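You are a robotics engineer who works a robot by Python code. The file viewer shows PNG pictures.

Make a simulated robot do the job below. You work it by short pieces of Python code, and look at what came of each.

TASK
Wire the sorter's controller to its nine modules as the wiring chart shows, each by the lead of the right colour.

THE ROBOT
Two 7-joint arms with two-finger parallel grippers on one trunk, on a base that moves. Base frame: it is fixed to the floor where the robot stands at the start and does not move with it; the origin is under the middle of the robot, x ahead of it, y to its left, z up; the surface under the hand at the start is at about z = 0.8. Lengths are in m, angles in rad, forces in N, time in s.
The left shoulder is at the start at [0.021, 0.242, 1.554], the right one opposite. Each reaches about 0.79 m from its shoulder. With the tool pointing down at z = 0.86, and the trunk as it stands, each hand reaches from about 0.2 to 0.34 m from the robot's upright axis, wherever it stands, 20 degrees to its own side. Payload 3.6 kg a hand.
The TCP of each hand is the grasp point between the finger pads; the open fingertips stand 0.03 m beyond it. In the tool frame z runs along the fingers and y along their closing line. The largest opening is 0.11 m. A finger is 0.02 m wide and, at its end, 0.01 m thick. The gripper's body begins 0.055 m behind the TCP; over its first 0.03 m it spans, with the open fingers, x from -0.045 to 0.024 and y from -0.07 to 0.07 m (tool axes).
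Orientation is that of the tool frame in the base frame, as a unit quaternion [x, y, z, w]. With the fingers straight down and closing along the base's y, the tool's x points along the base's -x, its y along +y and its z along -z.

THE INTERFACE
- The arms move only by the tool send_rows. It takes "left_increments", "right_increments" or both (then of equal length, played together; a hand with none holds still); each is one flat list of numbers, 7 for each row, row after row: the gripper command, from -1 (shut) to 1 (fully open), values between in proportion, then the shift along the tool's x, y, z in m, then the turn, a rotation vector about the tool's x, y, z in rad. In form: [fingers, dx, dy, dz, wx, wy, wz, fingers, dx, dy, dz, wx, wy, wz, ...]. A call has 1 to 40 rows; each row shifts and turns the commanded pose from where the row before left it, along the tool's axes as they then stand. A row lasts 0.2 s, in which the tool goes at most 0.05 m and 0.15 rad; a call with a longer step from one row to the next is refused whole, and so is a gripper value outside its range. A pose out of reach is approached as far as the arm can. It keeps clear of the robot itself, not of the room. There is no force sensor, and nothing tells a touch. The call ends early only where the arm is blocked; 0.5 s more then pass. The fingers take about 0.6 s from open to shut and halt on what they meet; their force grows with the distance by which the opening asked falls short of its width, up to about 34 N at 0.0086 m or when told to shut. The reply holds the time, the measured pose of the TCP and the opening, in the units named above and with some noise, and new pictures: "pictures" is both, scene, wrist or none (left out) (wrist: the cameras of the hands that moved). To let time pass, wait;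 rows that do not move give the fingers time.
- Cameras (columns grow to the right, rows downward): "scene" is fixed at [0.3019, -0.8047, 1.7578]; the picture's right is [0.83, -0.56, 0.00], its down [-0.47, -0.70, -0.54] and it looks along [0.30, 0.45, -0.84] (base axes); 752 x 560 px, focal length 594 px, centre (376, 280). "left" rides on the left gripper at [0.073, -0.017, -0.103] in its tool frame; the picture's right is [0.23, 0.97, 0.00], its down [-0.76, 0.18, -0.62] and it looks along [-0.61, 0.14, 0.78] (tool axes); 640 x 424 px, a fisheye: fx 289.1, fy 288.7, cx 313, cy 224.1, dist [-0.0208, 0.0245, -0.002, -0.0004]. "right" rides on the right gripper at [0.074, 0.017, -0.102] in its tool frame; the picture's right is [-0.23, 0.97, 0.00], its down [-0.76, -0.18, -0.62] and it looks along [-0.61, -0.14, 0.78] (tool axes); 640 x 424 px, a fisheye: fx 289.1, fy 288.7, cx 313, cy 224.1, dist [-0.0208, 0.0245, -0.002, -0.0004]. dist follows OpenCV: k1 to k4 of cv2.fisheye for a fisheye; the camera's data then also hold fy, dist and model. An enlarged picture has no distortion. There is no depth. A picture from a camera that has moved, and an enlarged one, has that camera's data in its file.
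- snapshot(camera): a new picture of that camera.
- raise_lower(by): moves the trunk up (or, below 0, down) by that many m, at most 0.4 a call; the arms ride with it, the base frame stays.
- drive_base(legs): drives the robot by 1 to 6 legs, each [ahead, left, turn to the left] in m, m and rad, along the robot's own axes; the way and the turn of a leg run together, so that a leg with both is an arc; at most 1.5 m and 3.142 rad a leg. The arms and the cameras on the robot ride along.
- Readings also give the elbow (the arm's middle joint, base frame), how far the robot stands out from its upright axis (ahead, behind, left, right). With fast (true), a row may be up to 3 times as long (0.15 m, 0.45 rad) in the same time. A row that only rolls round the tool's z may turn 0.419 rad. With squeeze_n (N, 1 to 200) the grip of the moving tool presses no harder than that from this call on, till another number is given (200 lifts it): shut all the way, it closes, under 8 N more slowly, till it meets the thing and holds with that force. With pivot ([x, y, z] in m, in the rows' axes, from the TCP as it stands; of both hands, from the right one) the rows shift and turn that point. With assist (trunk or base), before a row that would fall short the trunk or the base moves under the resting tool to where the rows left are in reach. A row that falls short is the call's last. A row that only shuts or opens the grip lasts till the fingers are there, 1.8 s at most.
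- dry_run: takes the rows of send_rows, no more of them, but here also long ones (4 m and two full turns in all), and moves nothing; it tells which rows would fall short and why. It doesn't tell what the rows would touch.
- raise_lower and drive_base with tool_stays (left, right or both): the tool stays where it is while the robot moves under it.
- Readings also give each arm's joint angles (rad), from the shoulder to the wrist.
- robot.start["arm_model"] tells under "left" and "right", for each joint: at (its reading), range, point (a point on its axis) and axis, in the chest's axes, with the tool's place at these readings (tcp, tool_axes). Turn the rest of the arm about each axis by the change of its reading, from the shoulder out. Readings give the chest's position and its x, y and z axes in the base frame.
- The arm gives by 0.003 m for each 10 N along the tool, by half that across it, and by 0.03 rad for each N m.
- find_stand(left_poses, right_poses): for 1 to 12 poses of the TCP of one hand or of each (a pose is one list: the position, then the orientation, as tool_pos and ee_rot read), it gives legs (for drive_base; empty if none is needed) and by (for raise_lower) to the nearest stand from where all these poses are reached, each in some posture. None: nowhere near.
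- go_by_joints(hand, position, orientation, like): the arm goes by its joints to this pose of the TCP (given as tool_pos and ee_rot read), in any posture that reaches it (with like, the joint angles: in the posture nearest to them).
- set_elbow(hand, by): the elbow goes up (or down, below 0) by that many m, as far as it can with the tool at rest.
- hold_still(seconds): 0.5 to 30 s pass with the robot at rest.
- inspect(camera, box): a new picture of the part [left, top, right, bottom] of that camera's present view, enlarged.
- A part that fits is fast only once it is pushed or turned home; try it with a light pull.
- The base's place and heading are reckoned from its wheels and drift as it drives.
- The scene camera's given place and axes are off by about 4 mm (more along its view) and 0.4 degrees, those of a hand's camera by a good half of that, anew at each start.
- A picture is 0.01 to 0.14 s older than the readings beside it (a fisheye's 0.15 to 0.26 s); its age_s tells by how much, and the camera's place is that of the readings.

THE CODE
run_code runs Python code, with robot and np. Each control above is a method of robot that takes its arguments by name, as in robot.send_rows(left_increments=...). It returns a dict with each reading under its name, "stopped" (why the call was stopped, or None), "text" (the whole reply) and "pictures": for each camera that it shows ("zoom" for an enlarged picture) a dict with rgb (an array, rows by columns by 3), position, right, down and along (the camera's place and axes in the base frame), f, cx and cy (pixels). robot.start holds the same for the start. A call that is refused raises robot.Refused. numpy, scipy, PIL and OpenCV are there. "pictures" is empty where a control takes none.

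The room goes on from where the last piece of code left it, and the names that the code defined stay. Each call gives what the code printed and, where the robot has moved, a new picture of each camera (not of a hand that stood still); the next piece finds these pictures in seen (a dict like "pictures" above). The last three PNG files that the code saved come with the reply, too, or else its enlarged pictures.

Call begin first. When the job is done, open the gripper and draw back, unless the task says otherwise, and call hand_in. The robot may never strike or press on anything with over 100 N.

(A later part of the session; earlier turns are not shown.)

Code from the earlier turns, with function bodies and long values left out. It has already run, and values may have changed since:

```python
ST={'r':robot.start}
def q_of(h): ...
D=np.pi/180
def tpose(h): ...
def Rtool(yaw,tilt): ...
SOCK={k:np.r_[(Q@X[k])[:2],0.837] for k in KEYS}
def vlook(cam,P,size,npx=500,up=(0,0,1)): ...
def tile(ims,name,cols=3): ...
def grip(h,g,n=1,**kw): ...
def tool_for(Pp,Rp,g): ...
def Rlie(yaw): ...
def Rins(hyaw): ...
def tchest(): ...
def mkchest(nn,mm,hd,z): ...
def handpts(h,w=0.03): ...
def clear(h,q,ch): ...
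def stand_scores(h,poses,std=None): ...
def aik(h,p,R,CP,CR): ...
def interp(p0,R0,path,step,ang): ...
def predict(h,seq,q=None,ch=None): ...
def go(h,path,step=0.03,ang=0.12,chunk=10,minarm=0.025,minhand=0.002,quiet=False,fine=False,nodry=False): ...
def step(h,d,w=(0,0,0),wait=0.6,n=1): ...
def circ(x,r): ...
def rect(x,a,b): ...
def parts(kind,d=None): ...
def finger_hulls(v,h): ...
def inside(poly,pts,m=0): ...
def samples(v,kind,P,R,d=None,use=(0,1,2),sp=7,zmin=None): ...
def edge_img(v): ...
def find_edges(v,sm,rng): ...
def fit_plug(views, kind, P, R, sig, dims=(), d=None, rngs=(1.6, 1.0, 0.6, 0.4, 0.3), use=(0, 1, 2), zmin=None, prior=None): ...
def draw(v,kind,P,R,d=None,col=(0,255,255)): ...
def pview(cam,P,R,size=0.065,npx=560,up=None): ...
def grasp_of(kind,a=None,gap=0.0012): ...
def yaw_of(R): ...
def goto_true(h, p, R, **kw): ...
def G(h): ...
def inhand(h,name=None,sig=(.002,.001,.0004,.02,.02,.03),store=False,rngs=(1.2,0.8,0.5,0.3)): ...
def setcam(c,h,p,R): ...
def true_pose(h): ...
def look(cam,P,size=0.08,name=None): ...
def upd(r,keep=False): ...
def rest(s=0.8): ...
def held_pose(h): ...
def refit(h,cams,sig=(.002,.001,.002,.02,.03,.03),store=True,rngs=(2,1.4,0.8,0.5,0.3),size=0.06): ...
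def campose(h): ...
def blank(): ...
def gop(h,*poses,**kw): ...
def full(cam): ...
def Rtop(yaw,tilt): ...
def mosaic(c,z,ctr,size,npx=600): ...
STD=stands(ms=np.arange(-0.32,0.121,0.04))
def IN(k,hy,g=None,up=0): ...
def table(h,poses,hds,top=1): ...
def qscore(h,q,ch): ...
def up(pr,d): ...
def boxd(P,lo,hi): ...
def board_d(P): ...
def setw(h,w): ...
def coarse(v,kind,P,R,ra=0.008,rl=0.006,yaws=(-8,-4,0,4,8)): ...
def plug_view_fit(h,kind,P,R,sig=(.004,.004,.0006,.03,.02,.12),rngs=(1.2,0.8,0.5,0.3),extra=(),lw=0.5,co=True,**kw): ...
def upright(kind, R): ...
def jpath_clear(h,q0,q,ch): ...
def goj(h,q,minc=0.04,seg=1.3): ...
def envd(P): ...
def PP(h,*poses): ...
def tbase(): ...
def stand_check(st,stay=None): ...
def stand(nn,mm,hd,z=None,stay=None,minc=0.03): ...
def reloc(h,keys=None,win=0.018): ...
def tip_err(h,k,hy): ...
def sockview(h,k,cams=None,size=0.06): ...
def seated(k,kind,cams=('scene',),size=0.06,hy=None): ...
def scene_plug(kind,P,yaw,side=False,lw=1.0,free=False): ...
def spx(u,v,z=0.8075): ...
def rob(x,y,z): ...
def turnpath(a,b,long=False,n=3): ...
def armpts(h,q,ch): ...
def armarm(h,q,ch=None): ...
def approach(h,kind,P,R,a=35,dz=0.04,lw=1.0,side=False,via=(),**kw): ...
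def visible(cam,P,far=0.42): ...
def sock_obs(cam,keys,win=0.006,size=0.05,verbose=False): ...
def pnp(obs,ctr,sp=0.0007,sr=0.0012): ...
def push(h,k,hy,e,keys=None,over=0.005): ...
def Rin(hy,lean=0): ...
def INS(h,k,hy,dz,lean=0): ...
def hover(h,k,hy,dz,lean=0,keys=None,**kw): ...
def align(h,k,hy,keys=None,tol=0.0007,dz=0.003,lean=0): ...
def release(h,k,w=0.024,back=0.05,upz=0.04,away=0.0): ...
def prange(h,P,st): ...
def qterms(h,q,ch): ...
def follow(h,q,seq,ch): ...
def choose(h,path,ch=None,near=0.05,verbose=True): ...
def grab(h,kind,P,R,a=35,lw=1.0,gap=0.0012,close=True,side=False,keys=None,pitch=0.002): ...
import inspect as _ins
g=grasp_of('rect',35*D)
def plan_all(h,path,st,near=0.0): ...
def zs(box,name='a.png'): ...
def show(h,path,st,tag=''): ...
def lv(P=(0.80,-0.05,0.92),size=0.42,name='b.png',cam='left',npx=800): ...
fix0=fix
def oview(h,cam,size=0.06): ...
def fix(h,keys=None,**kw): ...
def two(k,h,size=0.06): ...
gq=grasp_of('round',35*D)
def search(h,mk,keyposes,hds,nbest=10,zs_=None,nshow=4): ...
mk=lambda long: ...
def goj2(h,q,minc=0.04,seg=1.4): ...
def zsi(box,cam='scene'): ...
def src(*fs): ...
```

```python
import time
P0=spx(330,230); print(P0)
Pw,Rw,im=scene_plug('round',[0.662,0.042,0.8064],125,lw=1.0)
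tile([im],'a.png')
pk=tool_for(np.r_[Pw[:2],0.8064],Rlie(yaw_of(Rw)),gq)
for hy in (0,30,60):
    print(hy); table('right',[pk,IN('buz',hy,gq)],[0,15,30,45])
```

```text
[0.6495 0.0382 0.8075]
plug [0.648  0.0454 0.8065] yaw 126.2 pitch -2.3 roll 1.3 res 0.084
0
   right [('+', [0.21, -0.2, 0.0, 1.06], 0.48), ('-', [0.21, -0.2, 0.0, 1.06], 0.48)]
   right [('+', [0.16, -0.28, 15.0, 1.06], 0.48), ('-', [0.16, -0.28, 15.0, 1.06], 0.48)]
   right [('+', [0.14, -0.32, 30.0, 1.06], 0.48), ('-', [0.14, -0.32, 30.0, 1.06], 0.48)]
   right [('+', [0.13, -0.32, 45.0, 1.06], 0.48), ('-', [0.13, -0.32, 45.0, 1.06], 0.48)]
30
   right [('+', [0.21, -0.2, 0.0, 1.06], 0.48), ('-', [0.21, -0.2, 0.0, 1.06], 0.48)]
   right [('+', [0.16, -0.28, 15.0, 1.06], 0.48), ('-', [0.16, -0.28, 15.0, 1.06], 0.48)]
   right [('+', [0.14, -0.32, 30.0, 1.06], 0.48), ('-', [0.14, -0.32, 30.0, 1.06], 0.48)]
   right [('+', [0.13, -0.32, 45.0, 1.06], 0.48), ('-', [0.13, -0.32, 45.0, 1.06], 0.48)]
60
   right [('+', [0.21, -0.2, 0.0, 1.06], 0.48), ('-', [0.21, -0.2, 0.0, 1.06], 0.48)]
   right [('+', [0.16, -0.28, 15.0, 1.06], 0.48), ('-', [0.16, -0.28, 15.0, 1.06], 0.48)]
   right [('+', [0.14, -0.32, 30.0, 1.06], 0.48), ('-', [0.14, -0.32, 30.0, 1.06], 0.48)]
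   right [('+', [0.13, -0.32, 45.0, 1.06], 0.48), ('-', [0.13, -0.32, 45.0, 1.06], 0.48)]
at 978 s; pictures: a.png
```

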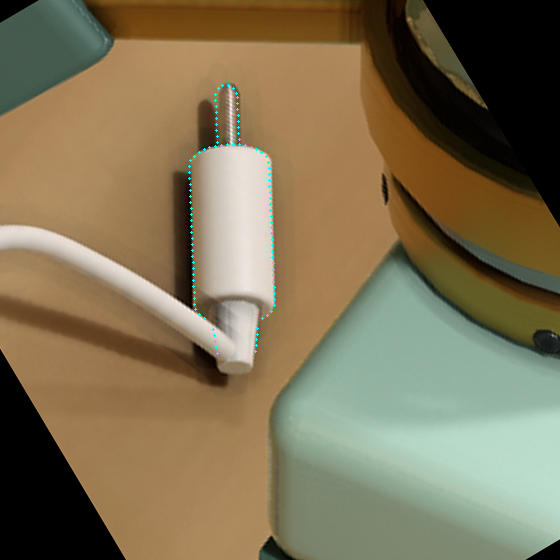

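```python
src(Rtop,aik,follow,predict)
def sc1(h,pose,st):
    ch=mkchest(*st); Q,sc,el=aik(h,np.array(pose[0],float),pose[1],ch[0][None],ch[1][None])
    o=[]
    for b in (1,-1):
        m=(Q[0,:,5]*b>0); o.append(round(float(sc[0][m].max()),2) if m.any() else -9)
    return o
st=tuple(tbase())
for h in ('left','right'):
    for k in ['rng','col','1','2','4','PWR','light','buz']:
        print(h,k,[(hy,sc1(h,IN(k,hy,gq),st)) for hy in (-45,-20,0,20,45)])
```

```text
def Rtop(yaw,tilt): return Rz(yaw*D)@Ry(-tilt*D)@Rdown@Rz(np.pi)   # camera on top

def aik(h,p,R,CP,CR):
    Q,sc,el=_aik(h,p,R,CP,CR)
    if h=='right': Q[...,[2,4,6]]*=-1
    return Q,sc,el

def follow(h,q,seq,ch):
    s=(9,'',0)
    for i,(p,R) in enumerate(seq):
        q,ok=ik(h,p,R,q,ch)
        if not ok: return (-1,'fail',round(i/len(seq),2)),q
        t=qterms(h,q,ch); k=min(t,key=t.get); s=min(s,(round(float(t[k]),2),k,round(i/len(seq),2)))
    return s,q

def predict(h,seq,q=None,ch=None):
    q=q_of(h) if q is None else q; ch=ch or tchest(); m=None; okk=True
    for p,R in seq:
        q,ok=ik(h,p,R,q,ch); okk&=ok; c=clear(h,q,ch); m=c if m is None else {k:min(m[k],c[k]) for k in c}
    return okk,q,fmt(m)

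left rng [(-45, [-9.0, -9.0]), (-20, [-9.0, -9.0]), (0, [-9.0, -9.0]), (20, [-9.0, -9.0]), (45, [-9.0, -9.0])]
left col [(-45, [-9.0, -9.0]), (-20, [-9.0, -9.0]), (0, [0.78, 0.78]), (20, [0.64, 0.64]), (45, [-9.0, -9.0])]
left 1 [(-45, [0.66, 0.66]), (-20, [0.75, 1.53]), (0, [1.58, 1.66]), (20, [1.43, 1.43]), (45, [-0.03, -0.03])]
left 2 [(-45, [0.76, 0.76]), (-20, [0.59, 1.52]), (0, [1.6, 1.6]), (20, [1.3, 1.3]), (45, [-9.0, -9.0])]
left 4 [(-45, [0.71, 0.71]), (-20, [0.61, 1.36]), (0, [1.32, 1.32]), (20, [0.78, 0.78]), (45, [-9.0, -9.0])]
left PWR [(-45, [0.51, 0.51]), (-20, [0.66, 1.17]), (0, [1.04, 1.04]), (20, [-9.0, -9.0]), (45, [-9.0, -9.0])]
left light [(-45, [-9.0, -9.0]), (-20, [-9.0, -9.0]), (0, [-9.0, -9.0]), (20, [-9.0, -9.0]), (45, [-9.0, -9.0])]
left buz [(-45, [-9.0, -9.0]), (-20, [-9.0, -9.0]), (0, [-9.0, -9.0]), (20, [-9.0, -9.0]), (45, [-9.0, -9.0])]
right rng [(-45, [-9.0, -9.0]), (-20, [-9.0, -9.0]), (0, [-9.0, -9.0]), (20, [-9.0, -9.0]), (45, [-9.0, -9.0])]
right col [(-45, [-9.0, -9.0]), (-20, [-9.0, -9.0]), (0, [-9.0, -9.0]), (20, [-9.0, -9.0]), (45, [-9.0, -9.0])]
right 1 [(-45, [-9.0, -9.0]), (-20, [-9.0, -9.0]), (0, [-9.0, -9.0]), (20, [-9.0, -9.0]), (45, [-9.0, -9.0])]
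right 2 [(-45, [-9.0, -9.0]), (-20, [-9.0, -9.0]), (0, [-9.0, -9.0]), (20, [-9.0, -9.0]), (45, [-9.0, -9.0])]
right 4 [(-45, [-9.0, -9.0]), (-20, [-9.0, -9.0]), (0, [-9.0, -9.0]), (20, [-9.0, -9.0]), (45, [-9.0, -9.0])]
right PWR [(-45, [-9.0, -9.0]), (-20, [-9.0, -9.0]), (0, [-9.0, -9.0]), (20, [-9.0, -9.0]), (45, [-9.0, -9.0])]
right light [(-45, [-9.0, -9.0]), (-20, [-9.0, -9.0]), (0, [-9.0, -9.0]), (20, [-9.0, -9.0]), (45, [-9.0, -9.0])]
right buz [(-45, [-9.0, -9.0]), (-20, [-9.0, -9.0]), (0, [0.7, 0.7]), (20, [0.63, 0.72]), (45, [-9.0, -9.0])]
at 978 s; pictures: none, as the robot has not moved
```

```python
L=STD[0]; print(L.shape,[np.unique(np.round(L[:,i],2)) for i in range(4)])
def PK(n,m,yaw): return tool_for(np.array([n,m,0.8064]),Rlie(yaw),gq)
t0=time.time()
SL=stand_scores('left',[IN(k,0,gq) for k in ['rng','col','1','2','4','PWR']]); SR=stand_scores('right',[IN(k,0,gq) for k in ['buz','light','PWR','4']])
print(time.time()-t0,SL.shape)
a=np.minimum(SL[:4,:,1].min(0),SR[:,:,1].min(0))
for i in np.argsort(-a)[:8]: print(np.round(L[i],2),np.round(SL[:,i,1],2),np.round(SR[:,i,1],2))
a=np.minimum(SL[:4].max(2).min(0),SR.max(2).min(0))
for i in np.argsort(-a)[:8]: print(np.round(L[i],2),np.round(SL[:,i],2).tolist(),np.round(SR[:,i],2).tolist())
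```

```text
(2160, 4) [array([-0.1 , -0.05, -0.  ,  0.05,  0.1 ,  0.13,  0.14,  0.15,  0.16,  0.21]), array([-0.32, -0.28, -0.24, -0.2 , -0.16, -0.12, -0.08, -0.04, -0.  ,  0.04,  0.08,  0.12]), array([-45., -30., -15.,   0.,  15.,  30.,  45.]), array([1.06, 1.12, 1.2 , 1.3 ])]
12.60908055305481 (6, 2160, 2)
[ 0.15 -0.12  0.    1.2 ] [2.18 2.18 2.41 2.41 2.03 1.45] [2.18 2.18 2.41 2.38]
[ 0.1  -0.08  0.    1.12] [2.18 2.18 2.41 2.34 1.4  0.73] [2.18 2.18 2.41 2.41]
[ 0.1  -0.08  0.    1.06] [2.18 2.18 2.41 2.41 1.59 0.97] [2.18 2.18 2.41 2.41]
[ 0.1  -0.12  0.    1.12] [2.18 2.18 2.41 2.41 1.99 1.4 ] [2.18 2.18 2.41 2.36]
[ 0.1  -0.12  0.    1.06] [2.18 2.18 2.41 2.41 2.15 1.59] [2.18 2.18 2.41 2.41]
[ 0.15 -0.08  0.    1.2 ] [2.18 2.18 2.41 2.36 1.46 0.8 ] [2.18 2.18 2.41 2.41]
[ 0.15 -0.08  0.    1.12] [2.18 2.18 2.41 2.41 1.75 1.16] [2.18 2.18 2.26 2.41]
[ 0.15 -0.12  0.    1.12] [2.18 2.18 2.29 2.41 2.3  1.75] [2.18 2.18 2.41 2.41]
[ 0.15 -0.12  0.    1.2 ] [[1.34, 2.18], [1.05, 2.18], [0.89, 2.41], [0.97, 2.41], [1.18, 2.03], [1.08, 1.45]] [[1.1, 2.18], [1.14, 2.18], [0.96, 2.41], [1.07, 2.38]]
[ 0.1  -0.08  0.    1.12] [[1.61, 2.18], [1.55, 2.18], [1.44, 2.41], [1.51, 2.34], [1.27, 1.4], [0.72, 0.73]] [[1.62, 2.18], [1.59, 2.18], [1.34, 2.41], [1.43, 2.41]]
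[ 0.1  -0.08  0.    1.06] [[1.61, 2.18], [1.68, 2.18], [1.6, 2.41], [1.59, 2.41], [1.42, 1.59], [0.95, 0.97]] [[1.51, 2.18], [1.63, 2.18], [1.48, 2.41], [1.6, 2.41]]
[ 0.1  -0.12  0.    1.12] [[1.49, 2.18], [1.54, 2.18], [1.36, 2.41], [1.44, 2.41], [1.56, 1.99], [1.27, 1.4]] [[1.52, 2.18], [1.52, 2.18], [1.43, 2.41], [1.5, 2.36]]
[ 0.1  -0.12  0.    1.06] [[1.4, 2.18], [1.55, 2.18], [1.5, 2.41], [1.6, 2.41], [1.6, 2.15], [1.42, 1.59]] [[1.67, 2.18], [1.63, 2.18], [1.6, 2.41], [1.59, 2.41]]
[ 0.15 -0.08  0.    1.2 ] [[1.16, 2.18], [1.11, 2.18], [0.98, 2.41], [1.08, 2.36], [1.08, 1.46], [0.68, 0.8]] [[1.24, 2.18], [1.08, 2.18], [0.88, 2.41], [0.96, 2.41]]
[ 0.15 -0.08  0.    1.12] [[1.26, 2.18], [1.16, 2.18], [1.12, 2.41], [1.2, 2.41], [1.31, 1.75], [1.01, 1.16]] [[1.28, 2.18], [1.17, 2.18], [1.09, 2.26], [1.11, 2.41]]
[ 0.15 -0.12  0.    1.12] [[1.38, 2.18], [1.21, 2.18], [1.09, 2.29], [1.12, 2.41], [1.27, 2.3], [1.31, 1.75]] [[1.32, 2.18], [1.22, 2.18], [1.11, 2.41], [1.19, 2.41]]
at 978 s; pictures: none, as the robot has not moved
```

```python
SC=(0.15,-0.12,0,1.2)
def pp(h,pk,k,hy=0,st=SC,upz=0.12):
    a=up(pk,upz); b=IN(k,hy,gq,0.12)
    for long in (False,True):
        o=plan_all(h,[pk,a]+turnpath(a,b,long)+[IN(k,hy,gq)],st)
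        for x in o[:2]:
            if x[0]>0: print('  ',h,k,'long' if long else 'short',x[1],np.round(x[2],2),np.round(x[3],2))
t0=time.time()
print('white'); pp('right',PK(0.65,-0.03,50),'buz'); 
print('purple'); pp('right',PK(0.667,-0.204,52.5),'4')
print('green'); pp('right',PK(0.687,-0.3465,24),'2')
print('black'); pp('right',PK(0.622,-0.469,-62),'PWR')
print('yellow'); pp('left',PK(0.591,0.0375,56),'1'); pp('right',PK(0.591,0.0375,56),'light')
print('left generic'); pp('left',PK(0.64,0.0,0),'col')
print(time.time()-t0)
```

```text
white
   right buz long (1.38, 'sing', 0.0) [ 1.39  0.27 -2.05  1.65  0.12 -0.69 -1.36] [ 0.74  0.35 -0.47  1.47  0.77 -1.55  0.87]
   right buz long (1.37, 'sing', 0.0) [ 1.3   0.31 -1.94  1.65  0.18 -0.69 -1.54] [ 0.68  0.22 -0.29  1.47  0.67 -1.6   0.74]
purple
   right 4 short (0.92, 'lim', 0.94) [ 0.79  0.79 -1.21  1.76 -2.39  0.47 -0.09] [ 1.65  0.1  -2.07  1.34 -2.54  1.15 -1.82]
   right 4 short (0.76, 'sing', 0.0) [ 0.92  0.81 -1.4   1.76 -2.48  0.38  0.14] [ 1.74  0.04 -2.23  1.34 -2.41  1.03 -1.7 ]
   right 4 long (0.55, 'lim', 0.09) [ 1.46  0.73 -2.13  1.76 -0.41 -0.29 -1.23] [ 0.79 -0.07 -0.71  1.34  0.49 -1.7   1.23]
   right 4 long (0.26, 'lim', 0.09) [ 1.56  0.68 -2.28  1.76 -0.62 -0.36 -0.9 ] [ 0.9   0.04 -0.91  1.34  0.65 -1.69  1.39]
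green
   right 2 short (0.09, 'lim', 0.06) [ 0.11  0.02  0.18  1.87  0.92 -1.23  2.82] [ 1.01 -0.14 -1.03  1.1   0.64 -1.62  1.48]
   right 2 short (0.09, 'lim', 0.12) [ 0.13 -0.08  0.26  1.87  0.92 -1.31  2.74] [ 1.01 -0.14 -1.03  1.1   0.64 -1.62  1.48]
   right 2 long (0.8, 'lim', 0.85) [ 1.41  0.98 -2.11  1.87 -0.21 -0.65 -1.09] [ 1.07 -0.1  -1.15  1.1   0.73 -1.59  1.55]
   right 2 long (0.53, 'lim', 0.85) [ 1.24  1.02 -1.88  1.87 -0.12 -0.6  -1.3 ] [ 0.98 -0.16 -0.98  1.1   0.59 -1.62  1.44]
black
   right PWR short (1.15, 'lim', 0.0) [ 1.46  0.61 -2.16  1.81  1.37 -2.2   0.25] [ 1.41  0.3  -1.7   1.44  1.07 -1.36  1.79]
   right PWR short (0.76, 'lim', 0.0) [ 1.56  0.55 -2.3   1.81  1.4  -2.1   0.28] [ 1.51  0.28 -1.84  1.44  1.11 -1.28  1.84]
   right PWR long (0.09, 'lim', 0.52) [ 1.24  0.69 -1.85  1.81  2.65  2.37  1.54] [ 0.86  0.13 -0.86  1.44  2.79  1.7  -2.83]
   right PWR long (0.09, 'lim', 0.57) [ 1.11  0.71 -1.68  1.81  2.49  2.44  1.39] [ 0.86  0.13 -0.86  1.44  2.79  1.7  -2.83]
yellow
   left 1 short (1.02, 'lim', 0.12) [ 1.46  0.06 -2.2   1.67  1.83 -2.44  0.62] [ 1.37  0.39 -1.64  1.5   1.04 -1.37  1.73]
   left 1 short (0.79, 'lim', 0.0) [ 1.53 -0.   -2.29  1.67  1.83 -2.29  0.58] [ 1.48  0.38 -1.79  1.5   1.08 -1.28  1.8 ]
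   right light long (1.0, 'lim', 0.87) [ 1.46  0.05 -2.2   1.66  0.12 -0.79 -1.16] [ 0.73  0.06 -0.44  1.4   0.54 -1.63  0.92]
   right light long (0.79, 'lim', 0.0) [ 1.53 -0.01 -2.29  1.66  0.08 -0.8  -1.  ] [ 0.79  0.16 -0.58  1.4   0.64 -1.61  1.03]
left generic
   left col short (0.64, 'lim', 0.1) [ 0.75  0.61 -1.42  2.    2.38  1.63  1.02] [ 0.65 -0.13  0.    1.46  2.53  1.62  2.67]
   left col short (0.64, 'lim', 0.1) [ 0.88  0.61 -1.58  2.    2.41  1.67  1.11] [ 0.65 -0.04 -0.1   1.46  2.6   1.63  2.76]
40.284799098968506
at 978 s; pictures: none, as the robot has not moved
```

```python
cw=Pw-0.009*Rw[:,0]; cw[2]=0.8315
def topdown(c,yaw,tilt=0): 
    R=Rtool(yaw,tilt); return (np.array([c[0],c[1],0.8015])-0.03*R[:,2],R)
for y0 in (-54,126):
    a=topdown(cw,y0); b=topdown([0.645,-0.01],y0-80)
    path=[up(a,0.10),a,up(a,0.015),up(b,0.015),b]
    print(y0,predict('left',interp(*tpose('left'),path,.04,.15)))
    print(follow('left',q_of('left'),interp(*tpose('left'),path,.04,.15),tchest()))
```

```text
-54 (True, array([ 1.3908,  0.4264, -1.5559,  0.9557,  1.8565, -1.5589, -1.3458]), {'hand': 0.054, 'arm': 0.151, 'wall': 0.255, 'body': 0.198, 'lim': 0.774, 'elbow': 0.869})
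((1.37, 'elb', 0.43), array([ 1.3908,  0.4264, -1.5559,  0.9557,  1.8565, -1.5589, -1.3458]))
126 (True, array([ 1.6216,  0.3698, -2.0978,  0.954 ,  2.196 , -1.2612,  1.6728]), {'hand': 0.054, 'arm': 0.151, 'wall': 0.255, 'body': 0.195, 'lim': 0.03, 'elbow': 0.869})
((0.09, 'lim', 0.4), array([ 1.6216,  0.3698, -2.0978,  0.954 ,  2.196 , -1.2612,  1.6728]))
at 978 s; pictures: none, as the robot has not moved
```

```python
a=topdown(cw,-54)
go('left',[up(a,0.11),up(a,0.025)])
rest(); fix('left')
Pw,Rw,ims=plug_view_fit('left','round',Pw,Rw,lw=1.0)
tile(ims,'a.png')
```

```text
left err mm [-0.8  0.6 -0.7] deg [-0.22  0.08  0.25] q [ 1.48  0.51 -1.65  0.94  1.97 -1.54 -0.05] {'hand': 0.078, 'arm': 0.175, 'wall': 0.255, 'body': 0.21, 'lim': 0.89, 'elbow': 0.944}
fix left ['rng'] [ 0.5 -0.4  0.6  0.2 -0.3 -0.4] res 0.0
plug [0.6473 0.0456 0.8067] yaw 126.1 pitch -2.1 roll 0.9 res 0.048
at 983 s; pictures: scene, left, a.png
```

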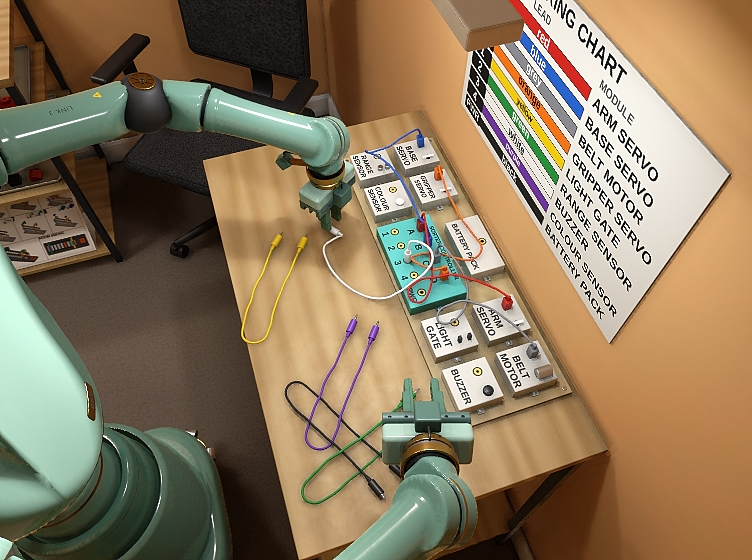

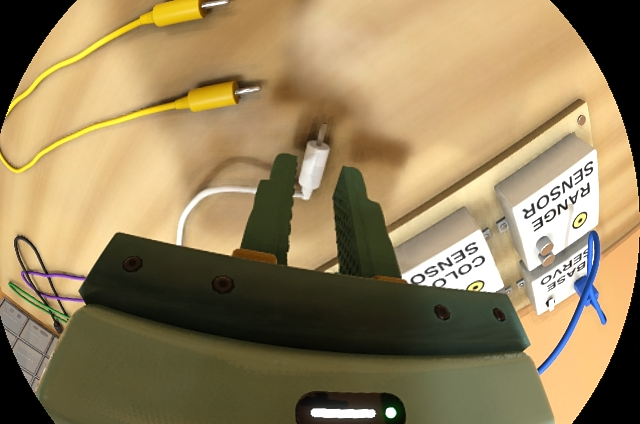

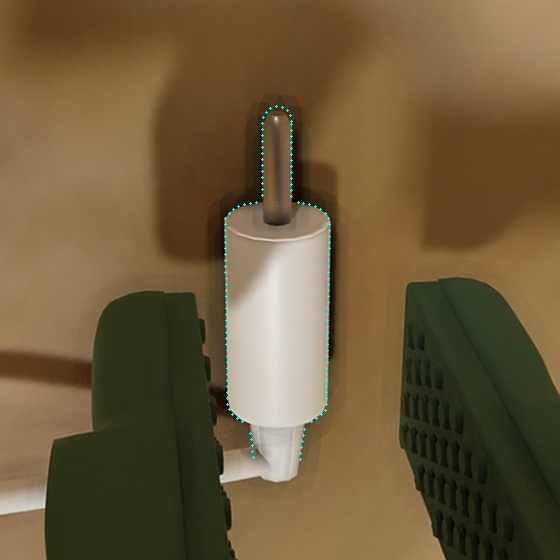

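```python
cw=Pw-0.010*Rw[:,0]
a=topdown(cw,yaw_of(Rw)-180); b=topdown([0.655,0.015],yaw_of(Rw)-180-78)
goto_true('left',*up(a,0.0007),step=0.01,minhand=0.0005); rest()
grip('left',-1,2); print(ST['r']['left_width'])
if ST['r']['left_width']>0.009:
    go('left',[up(a,0.015),up(b,0.015),up(b,0.001)],step=0.01,minhand=0.0005)
    rest(); setw('left',0.024); rest()
    go('left',[up(b,0.10)],minhand=0.0)
rest(); zs([240,190,460,340],'a.png')
```

```text
left err mm [0.1 2.  1.3] deg [ 0.01 -0.03 -0.  ] q [ 1.43  0.48 -1.64  0.88  1.94 -1.49 -0.1 ] {'hand': 0.055, 'arm': 0.152, 'wall': 0.255, 'body': 0.205, 'lim': 0.841, 'elbow': 0.876}
0.0115
left err mm [-0.  -1.6 -0.6] deg [ 0.02 -0.26 -0.12] q [ 1.39  0.43 -1.55  0.88  1.87 -1.54 -1.4 ] {'hand': 0.055, 'arm': 0.152, 'wall': 0.254, 'body': 0.198, 'lim': 0.832, 'elbow': 0.876}
left err mm [ 1.4 -1.  -1.1] deg [ 0.02 -0.26  0.02] q [ 1.55  0.52 -1.52  1.06  2.01 -1.78 -1.22] {'hand': 0.143, 'arm': 0.191, 'wall': 0.253, 'body': 0.212, 'lim': 0.853, 'elbow': 1.058}
at 994 s; pictures: scene, left, a.png
```

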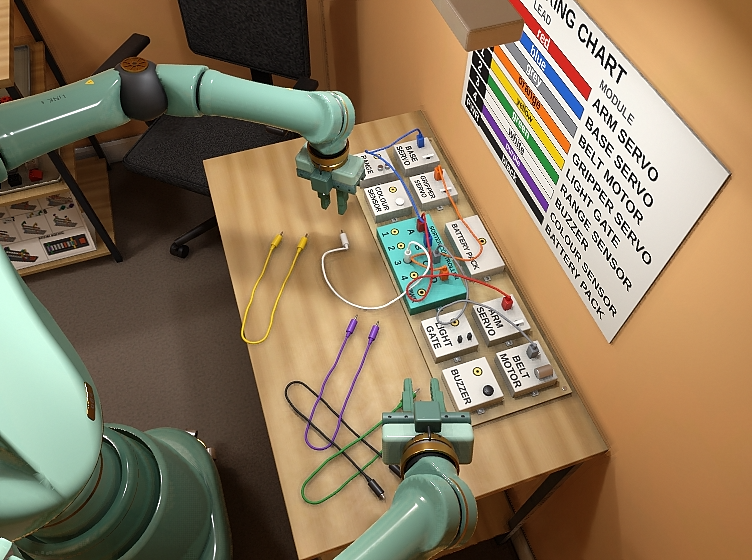

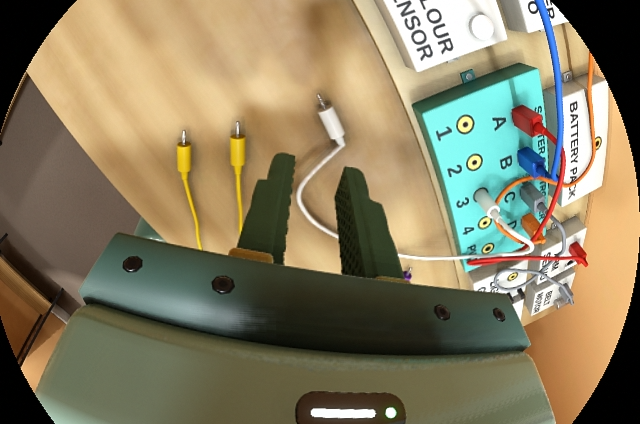

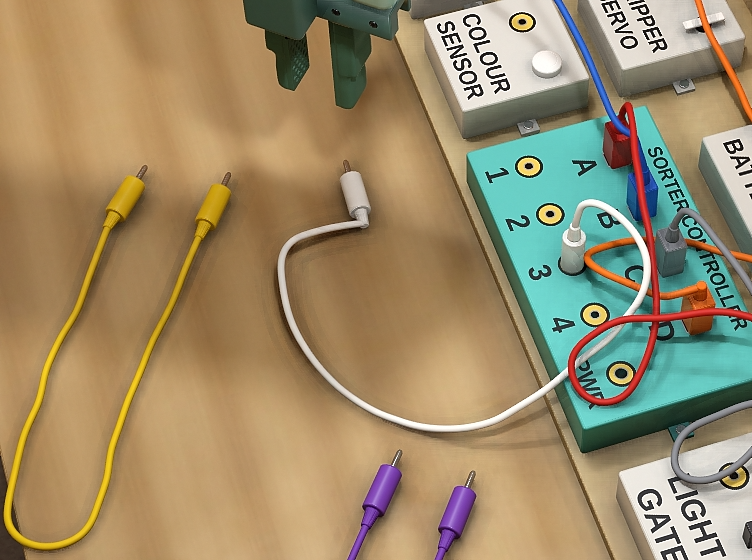

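```python
Pw,Rw,im=scene_plug('round',[0.66,0.022,0.8064],78,lw=1.0)
for hy in (0,20):
    print(hy); pp('right',PK(Pw[0],Pw[1],yaw_of(Rw)),'buz',hy)
print('lower'); pp('right',PK(Pw[0],Pw[1],yaw_of(Rw)),'buz',0,st=(0.12,-0.12,0,1.15))
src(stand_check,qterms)
```

```text
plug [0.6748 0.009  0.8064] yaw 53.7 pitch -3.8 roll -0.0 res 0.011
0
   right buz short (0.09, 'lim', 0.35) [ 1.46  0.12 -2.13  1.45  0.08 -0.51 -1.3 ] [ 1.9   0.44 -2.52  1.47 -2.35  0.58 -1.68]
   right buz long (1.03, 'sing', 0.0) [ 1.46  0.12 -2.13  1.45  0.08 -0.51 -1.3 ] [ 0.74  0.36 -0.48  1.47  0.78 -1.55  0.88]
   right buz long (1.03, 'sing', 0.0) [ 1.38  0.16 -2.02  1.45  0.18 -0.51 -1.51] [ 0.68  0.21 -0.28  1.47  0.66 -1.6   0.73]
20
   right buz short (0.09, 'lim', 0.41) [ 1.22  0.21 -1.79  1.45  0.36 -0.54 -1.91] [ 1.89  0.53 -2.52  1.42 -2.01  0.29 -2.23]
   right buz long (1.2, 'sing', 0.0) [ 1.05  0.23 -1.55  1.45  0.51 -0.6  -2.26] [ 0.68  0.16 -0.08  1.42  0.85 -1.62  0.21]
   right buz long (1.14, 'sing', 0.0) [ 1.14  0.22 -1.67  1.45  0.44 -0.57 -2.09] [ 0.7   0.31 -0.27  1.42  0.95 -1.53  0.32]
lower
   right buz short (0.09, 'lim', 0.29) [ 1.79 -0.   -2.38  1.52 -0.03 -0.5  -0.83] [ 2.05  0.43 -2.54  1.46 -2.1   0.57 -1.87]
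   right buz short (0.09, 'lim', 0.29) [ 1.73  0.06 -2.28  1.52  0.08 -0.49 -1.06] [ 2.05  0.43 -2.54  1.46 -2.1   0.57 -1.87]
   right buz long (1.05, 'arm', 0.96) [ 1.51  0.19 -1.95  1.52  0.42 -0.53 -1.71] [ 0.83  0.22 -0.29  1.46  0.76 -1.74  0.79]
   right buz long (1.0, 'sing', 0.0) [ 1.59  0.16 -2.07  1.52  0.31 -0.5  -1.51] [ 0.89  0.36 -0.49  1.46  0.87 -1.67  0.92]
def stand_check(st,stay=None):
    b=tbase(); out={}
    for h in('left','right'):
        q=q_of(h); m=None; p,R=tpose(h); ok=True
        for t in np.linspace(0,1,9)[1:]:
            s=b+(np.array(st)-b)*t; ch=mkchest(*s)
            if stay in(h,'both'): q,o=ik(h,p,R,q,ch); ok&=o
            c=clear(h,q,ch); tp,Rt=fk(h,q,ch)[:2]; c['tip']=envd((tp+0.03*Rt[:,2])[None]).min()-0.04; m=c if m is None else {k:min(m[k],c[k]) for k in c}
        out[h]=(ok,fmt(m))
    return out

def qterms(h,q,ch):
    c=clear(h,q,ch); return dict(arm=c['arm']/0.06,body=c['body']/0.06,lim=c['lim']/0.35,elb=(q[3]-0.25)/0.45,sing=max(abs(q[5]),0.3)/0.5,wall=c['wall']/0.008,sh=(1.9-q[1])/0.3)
at 998 s; pictures: 2899_zoom.png
```

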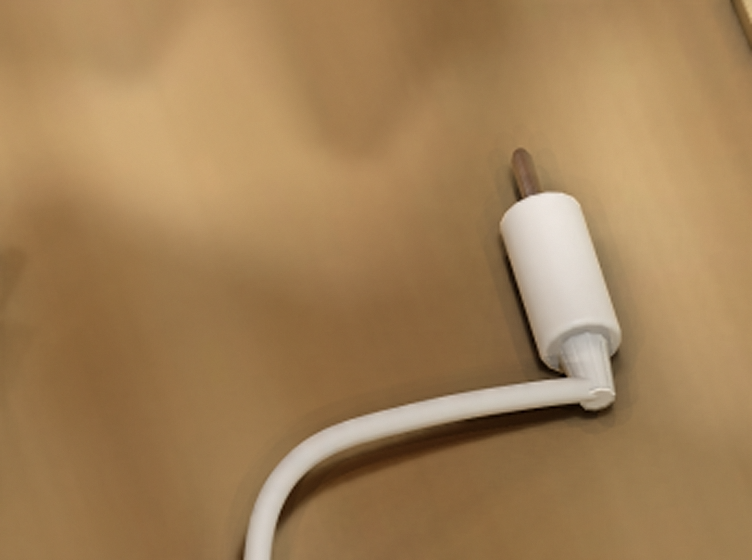

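```python
rest(1.5); fix('left')
P0=spx(343.5,237); print(P0)
P0=np.array([*P0[:2],0.8064]); R0=Rlie(82)
vs=[pview(c,P0,R0,size=0.09) for c in ('left','scene')]
for v in vs: v['lw']=1.0
P1,R1=coarse(vs[1],'round',P0,R0,ra=0.008,rl=0.008,yaws=range(-24,25,4))
Pw,Rw,_,e=fit_plug(vs,'round',P1,R1,(.004,.004,.002,.1,.1,.12),rngs=(2,1.2,0.8,0.5,0.3)); print(Pw,yaw_of(Rw),np.arcsin(Rw[2,0])/D,e)
tile([draw(v,'round',Pw,Rw) for v in vs],'a.png')
```

```text
fix left ['1', '2', '4', 'PWR', 'light'] [ 1.3 -0.7  0.  -0.3 -0.5 -2.5] res 0.05
[0.6704 0.0124 0.8075]
[0.6786 0.0055 0.8071] 62.399014732712274 -2.6066263930428377 0.009297041793482464
at 1003 s; pictures: scene, a.png
```

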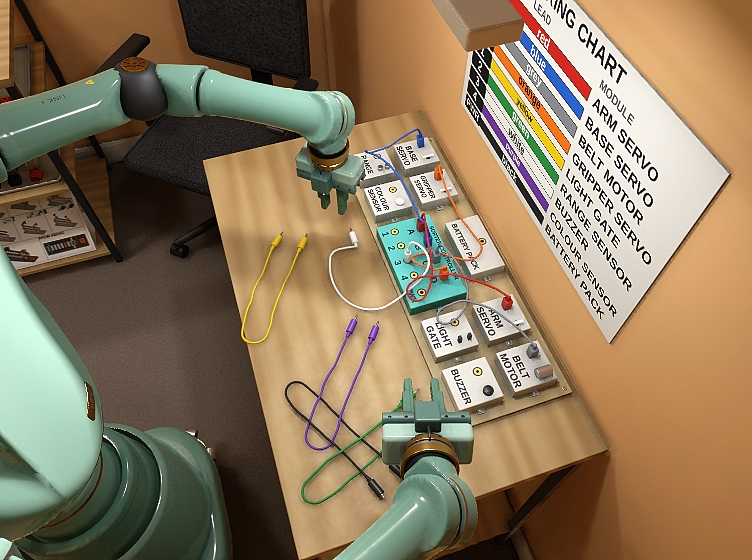

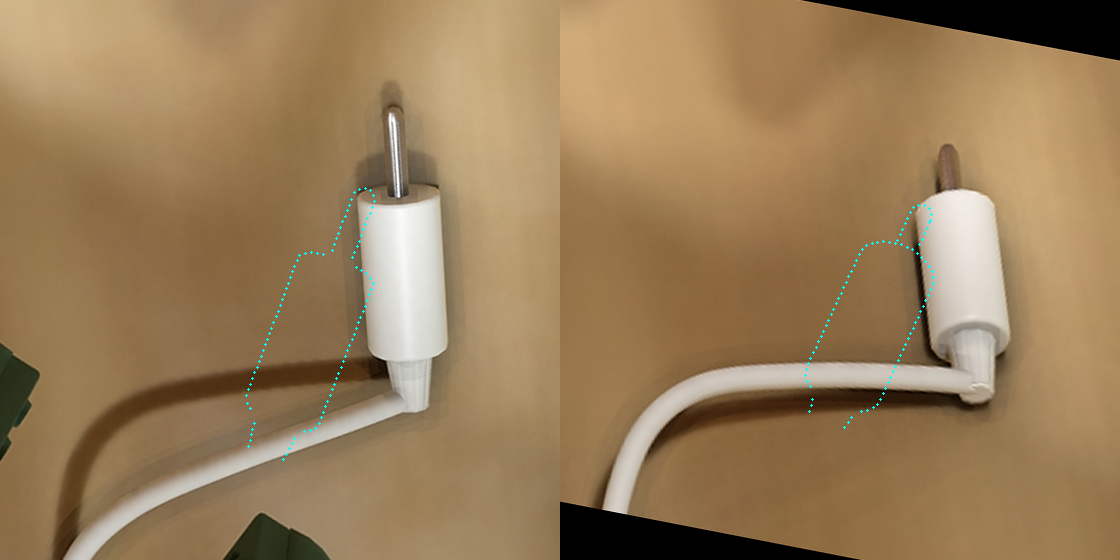

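```python
rest(3)
def fit2(cams,P0,yaw,lw=1.0,kind='round',ra=0.012):
    P0=np.array([*P0[:2],0.8064]); R0=Rlie(yaw)
    vs=[pview(c,P0,R0,size=0.09) for c in cams]
    for v in vs: v['lw']=lw
    P1,R1=coarse(vs[0],kind,P0,R0,ra=ra,rl=ra,yaws=range(-24,25,4))
    P,R,_,e=fit_plug(vs,kind,P1,R1,(.004,.004,.002 if len(cams)>1 else .0006,.1,.1,.12),rngs=(2,1.2,0.8,0.5,0.3)); print('plug',P,'yaw %.1f pitch %.1f res %.3f'%(yaw_of(R),np.arcsin(R[2,0])/D,e))
    return P,R,[draw(v,kind,P,R) for v in vs]
Pw,Rw,ims=fit2(('left','scene'),[0.691,0.012],84)
tile(ims,'a.png')
```

```text
plug [0.6902 0.0164 0.8067] yaw 86.9 pitch 0.1 res 0.017
at 1006 s; pictures: scene, a.png
```

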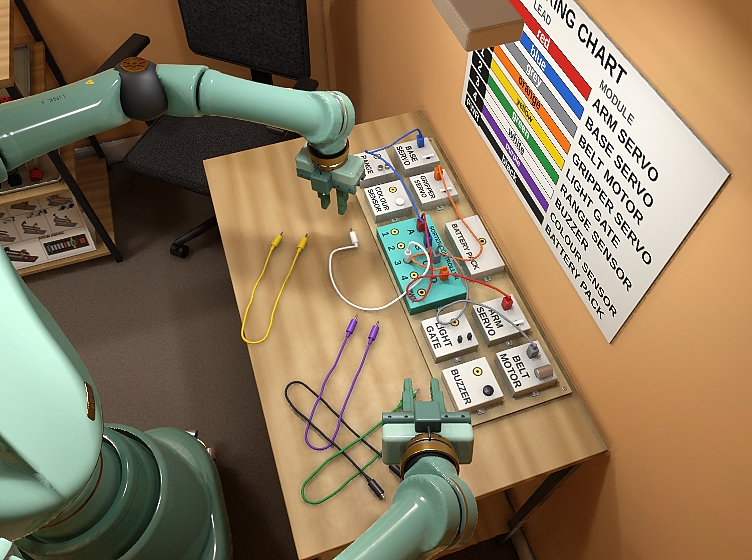

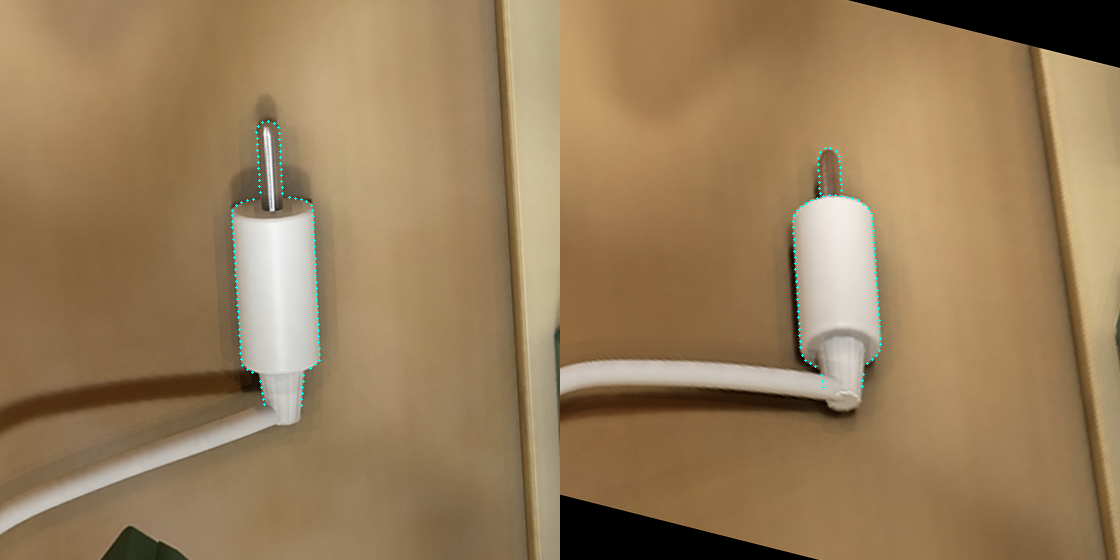

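```python
def hclear(h,pose):
    H=handpts(h); p,R=pose; X=p+H[:,:3]@R.T; d=envd(X)-H[:,3]; i=d.argmin(); return round(float(d[i]),4),np.round(X[i],3),np.round(H[i],3)
pk=PK(Pw[0],Pw[1],yaw_of(Rw))
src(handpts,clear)
print(hclear('right',pk),hclear('right',up(pk,0.01)))
for a_ in (35,42):
    pk2=tool_for(np.r_[Pw[:2],0.8064],Rlie(yaw_of(Rw)),grasp_of('round',a_*D)); print(a_,hclear('right',up(pk2,0.004)))
pp('right',pk,'buz',0)
```

```text
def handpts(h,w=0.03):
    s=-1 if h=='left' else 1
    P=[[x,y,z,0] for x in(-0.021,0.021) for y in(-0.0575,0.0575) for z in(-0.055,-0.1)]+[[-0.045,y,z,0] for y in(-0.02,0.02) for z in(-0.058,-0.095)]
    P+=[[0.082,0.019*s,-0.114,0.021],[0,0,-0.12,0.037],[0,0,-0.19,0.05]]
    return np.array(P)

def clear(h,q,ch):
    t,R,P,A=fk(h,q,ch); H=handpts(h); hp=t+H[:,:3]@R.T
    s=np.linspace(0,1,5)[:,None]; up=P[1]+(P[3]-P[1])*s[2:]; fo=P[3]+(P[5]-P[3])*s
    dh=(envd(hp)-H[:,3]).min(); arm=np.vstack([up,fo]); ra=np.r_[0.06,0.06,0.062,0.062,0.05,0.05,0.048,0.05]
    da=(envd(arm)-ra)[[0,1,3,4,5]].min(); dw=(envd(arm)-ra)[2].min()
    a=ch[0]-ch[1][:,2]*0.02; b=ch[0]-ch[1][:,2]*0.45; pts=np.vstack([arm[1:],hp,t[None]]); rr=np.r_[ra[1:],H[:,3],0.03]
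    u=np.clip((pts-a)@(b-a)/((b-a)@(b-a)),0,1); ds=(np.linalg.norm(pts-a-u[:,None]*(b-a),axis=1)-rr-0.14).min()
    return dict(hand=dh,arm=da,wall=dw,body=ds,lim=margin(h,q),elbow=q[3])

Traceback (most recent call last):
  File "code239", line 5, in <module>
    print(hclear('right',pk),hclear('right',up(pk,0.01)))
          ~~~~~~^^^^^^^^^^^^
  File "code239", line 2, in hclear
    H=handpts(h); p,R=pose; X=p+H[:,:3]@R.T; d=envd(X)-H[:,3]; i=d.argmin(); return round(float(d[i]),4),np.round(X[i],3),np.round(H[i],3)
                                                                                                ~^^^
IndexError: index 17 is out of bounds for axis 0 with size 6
at 1006 s; pictures: none, as the robot has not moved
```

```python
def hclear(h,pose):
    H=handpts(h); p,R=pose; X=p+H[:,:3]@R.T; d=(envd(X)-H[:,3]); j,i=np.unravel_index(d.argmin(),d.shape); return round(float(d[j,i]),4),int(j),np.round(X[i],3),np.round(H[i],3)
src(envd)
print(hclear('right',pk),hclear('right',up(pk,0.01)))
for a_ in (35,42):
    pk2=tool_for(np.r_[Pw[:2],0.8064],Rlie(yaw_of(Rw)),grasp_of('round',a_*D)); print(a_,hclear('right',pk2))
pp('right',pk,'buz',0)
```

```text
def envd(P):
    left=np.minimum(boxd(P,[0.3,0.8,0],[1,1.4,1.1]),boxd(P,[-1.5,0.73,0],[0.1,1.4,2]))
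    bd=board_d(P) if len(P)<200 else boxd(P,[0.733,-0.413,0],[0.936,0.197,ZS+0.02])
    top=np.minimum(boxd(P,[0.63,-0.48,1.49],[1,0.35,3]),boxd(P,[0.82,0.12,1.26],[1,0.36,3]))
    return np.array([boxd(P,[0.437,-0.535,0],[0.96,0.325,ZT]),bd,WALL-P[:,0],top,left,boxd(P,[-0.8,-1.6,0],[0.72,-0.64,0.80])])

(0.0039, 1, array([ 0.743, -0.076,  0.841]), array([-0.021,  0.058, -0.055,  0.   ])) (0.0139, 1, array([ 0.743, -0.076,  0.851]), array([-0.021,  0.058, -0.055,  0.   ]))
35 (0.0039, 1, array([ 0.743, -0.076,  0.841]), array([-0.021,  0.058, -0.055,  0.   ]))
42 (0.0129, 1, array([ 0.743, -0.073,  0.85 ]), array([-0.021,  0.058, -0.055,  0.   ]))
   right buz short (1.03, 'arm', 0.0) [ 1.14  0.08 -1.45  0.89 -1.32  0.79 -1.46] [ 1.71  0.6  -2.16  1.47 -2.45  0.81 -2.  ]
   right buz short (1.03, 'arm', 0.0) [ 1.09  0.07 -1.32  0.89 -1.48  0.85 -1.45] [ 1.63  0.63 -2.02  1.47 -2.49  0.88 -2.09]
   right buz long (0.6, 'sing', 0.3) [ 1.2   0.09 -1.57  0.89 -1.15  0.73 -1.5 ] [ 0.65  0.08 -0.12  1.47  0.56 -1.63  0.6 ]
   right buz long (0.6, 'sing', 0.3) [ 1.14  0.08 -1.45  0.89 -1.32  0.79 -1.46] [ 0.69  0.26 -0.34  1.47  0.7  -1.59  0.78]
at 1006 s; pictures: none, as the robot has not moved
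```

```python
go('left',[up(tpose('left'),0.06),(np.array([0.52,0.09,1.08]),Rtool(-50,45))])
go('right',[(np.array([0.60,-0.42,1.06]),tpose('right')[1])])
stand(*SC)
rest(); reloc('left')
print(fix0('right',None,win=0.01))
```

```text
left err mm [-0.3  0.7  1.6] deg [-0.16  0.21 -0.18] q [ 1.56  1.47 -1.35  1.99  2.21 -1.08 -0.18] {'hand': 0.283, 'arm': 0.288, 'wall': 0.474, 'body': 0.277, 'lim': 0.525, 'elbow': 1.988}
right err mm [ 0.1  1.4 -1.5] deg [-0.   -0.06 -0.21] q [ 0.91  0.8  -0.56  1.7   2.12 -1.31 -0.37] {'hand': 0.22, 'arm': 0.189, 'wall': 0.362, 'body': 0.235, 'lim': 0.738, 'elbow': 1.705}
{'left': (True, {'hand': 0.209, 'arm': 0.234, 'wall': 0.368, 'body': 0.277, 'lim': 0.525, 'elbow': 1.988, 'tip': 0.203}), 'right': (True, {'hand': 0.207, 'arm': 0.189, 'wall': 0.268, 'body': 0.235, 'lim': 0.738, 'elbow': 1.705, 'tip': 0.165})}
stand [ 0.147 -0.124 -0.319  1.199] {'left': ([1.56, 1.47, -1.35, 1.99, 2.21, -1.08, -0.18], {'hand': 0.205, 'arm': 0.229, 'wall': 0.364, 'body': 0.277, 'lim': 0.525, 'elbow': 1.988}), 'right': ([0.91, 0.8, -0.56, 1.7, 2.13, -1.32, -0.37], {'hand': 0.206, 'arm': 0.196, 'wall': 0.266, 'body': 0.235, 'lim': 0.733, 'elbow': 1.702})}
rng 0.97 [-3.3 -2.5]; 
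reloc: too few sockets
fix: no socket seen
None
at 1015 s; pictures: scene, right, left, 2923_zoom.png
```

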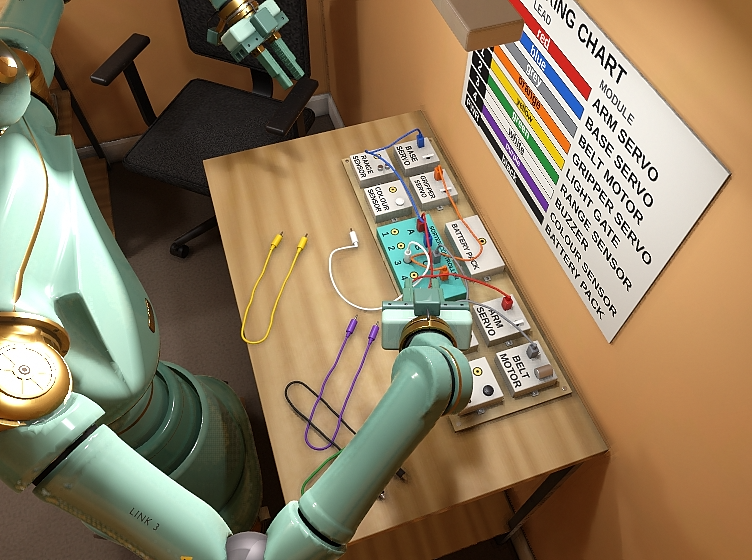

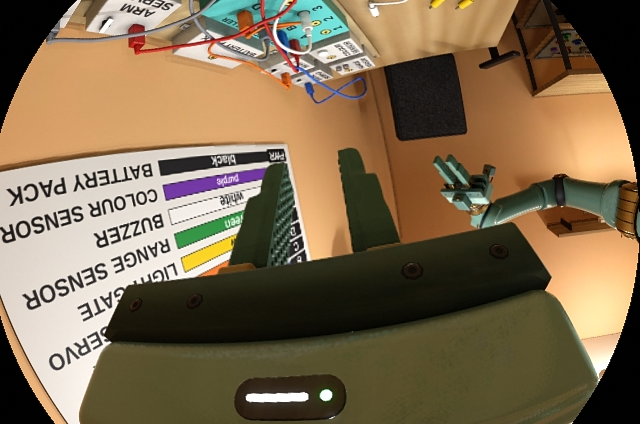

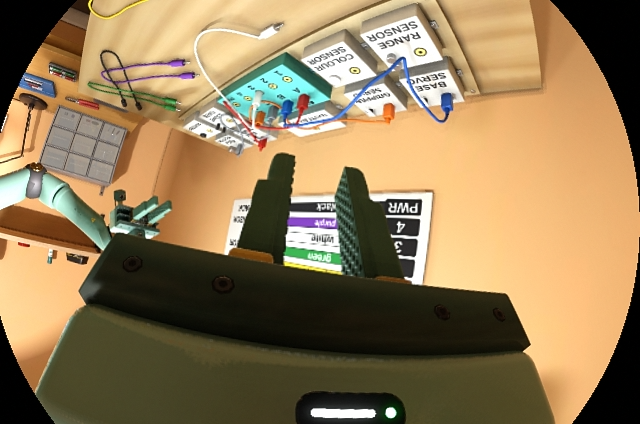

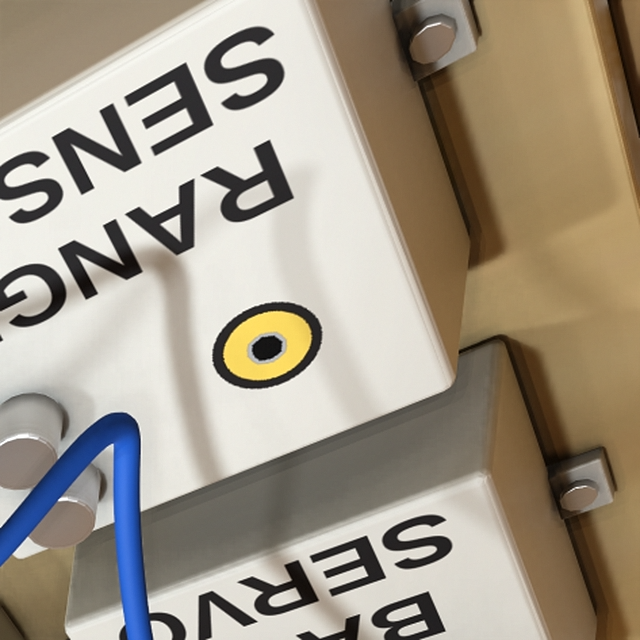

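```python
go('left',[(np.array([0.70,0.06,1.0]),Rtool(-10,30))])
rest(); reloc('left',['rng','col','1','2','4','PWR'])
```

```text
left err mm [-0.1  0.9 -0.2] deg [ 0.11 -0.2  -0.09] q [ 1.6   0.81 -1.55  1.93  1.47 -1.49  1.46] {'hand': 0.19, 'arm': 0.19, 'wall': 0.303, 'body': 0.243, 'lim': 0.581, 'elbow': 1.932}
rng 0.76 [-2.1 -0.2]; col 0.95 [-1.8 -0. ]; 1 0.98 [-1.6 -0.1]; 2 0.98 [-1.4 -0. ]; 4 0.97 [-1.3 -0.1]; PWR 0.64 [-1.2 -0. ]; 
reloc [ 1.6  0.1  0.1  0.4 -0.1 -1.9] res 0.03
stand [ 0.148 -0.123 -0.427  1.199]
at 1018 s; pictures: scene, left, 2933_zoom.png, 2934_zoom.png, 2935_zoom.png
```

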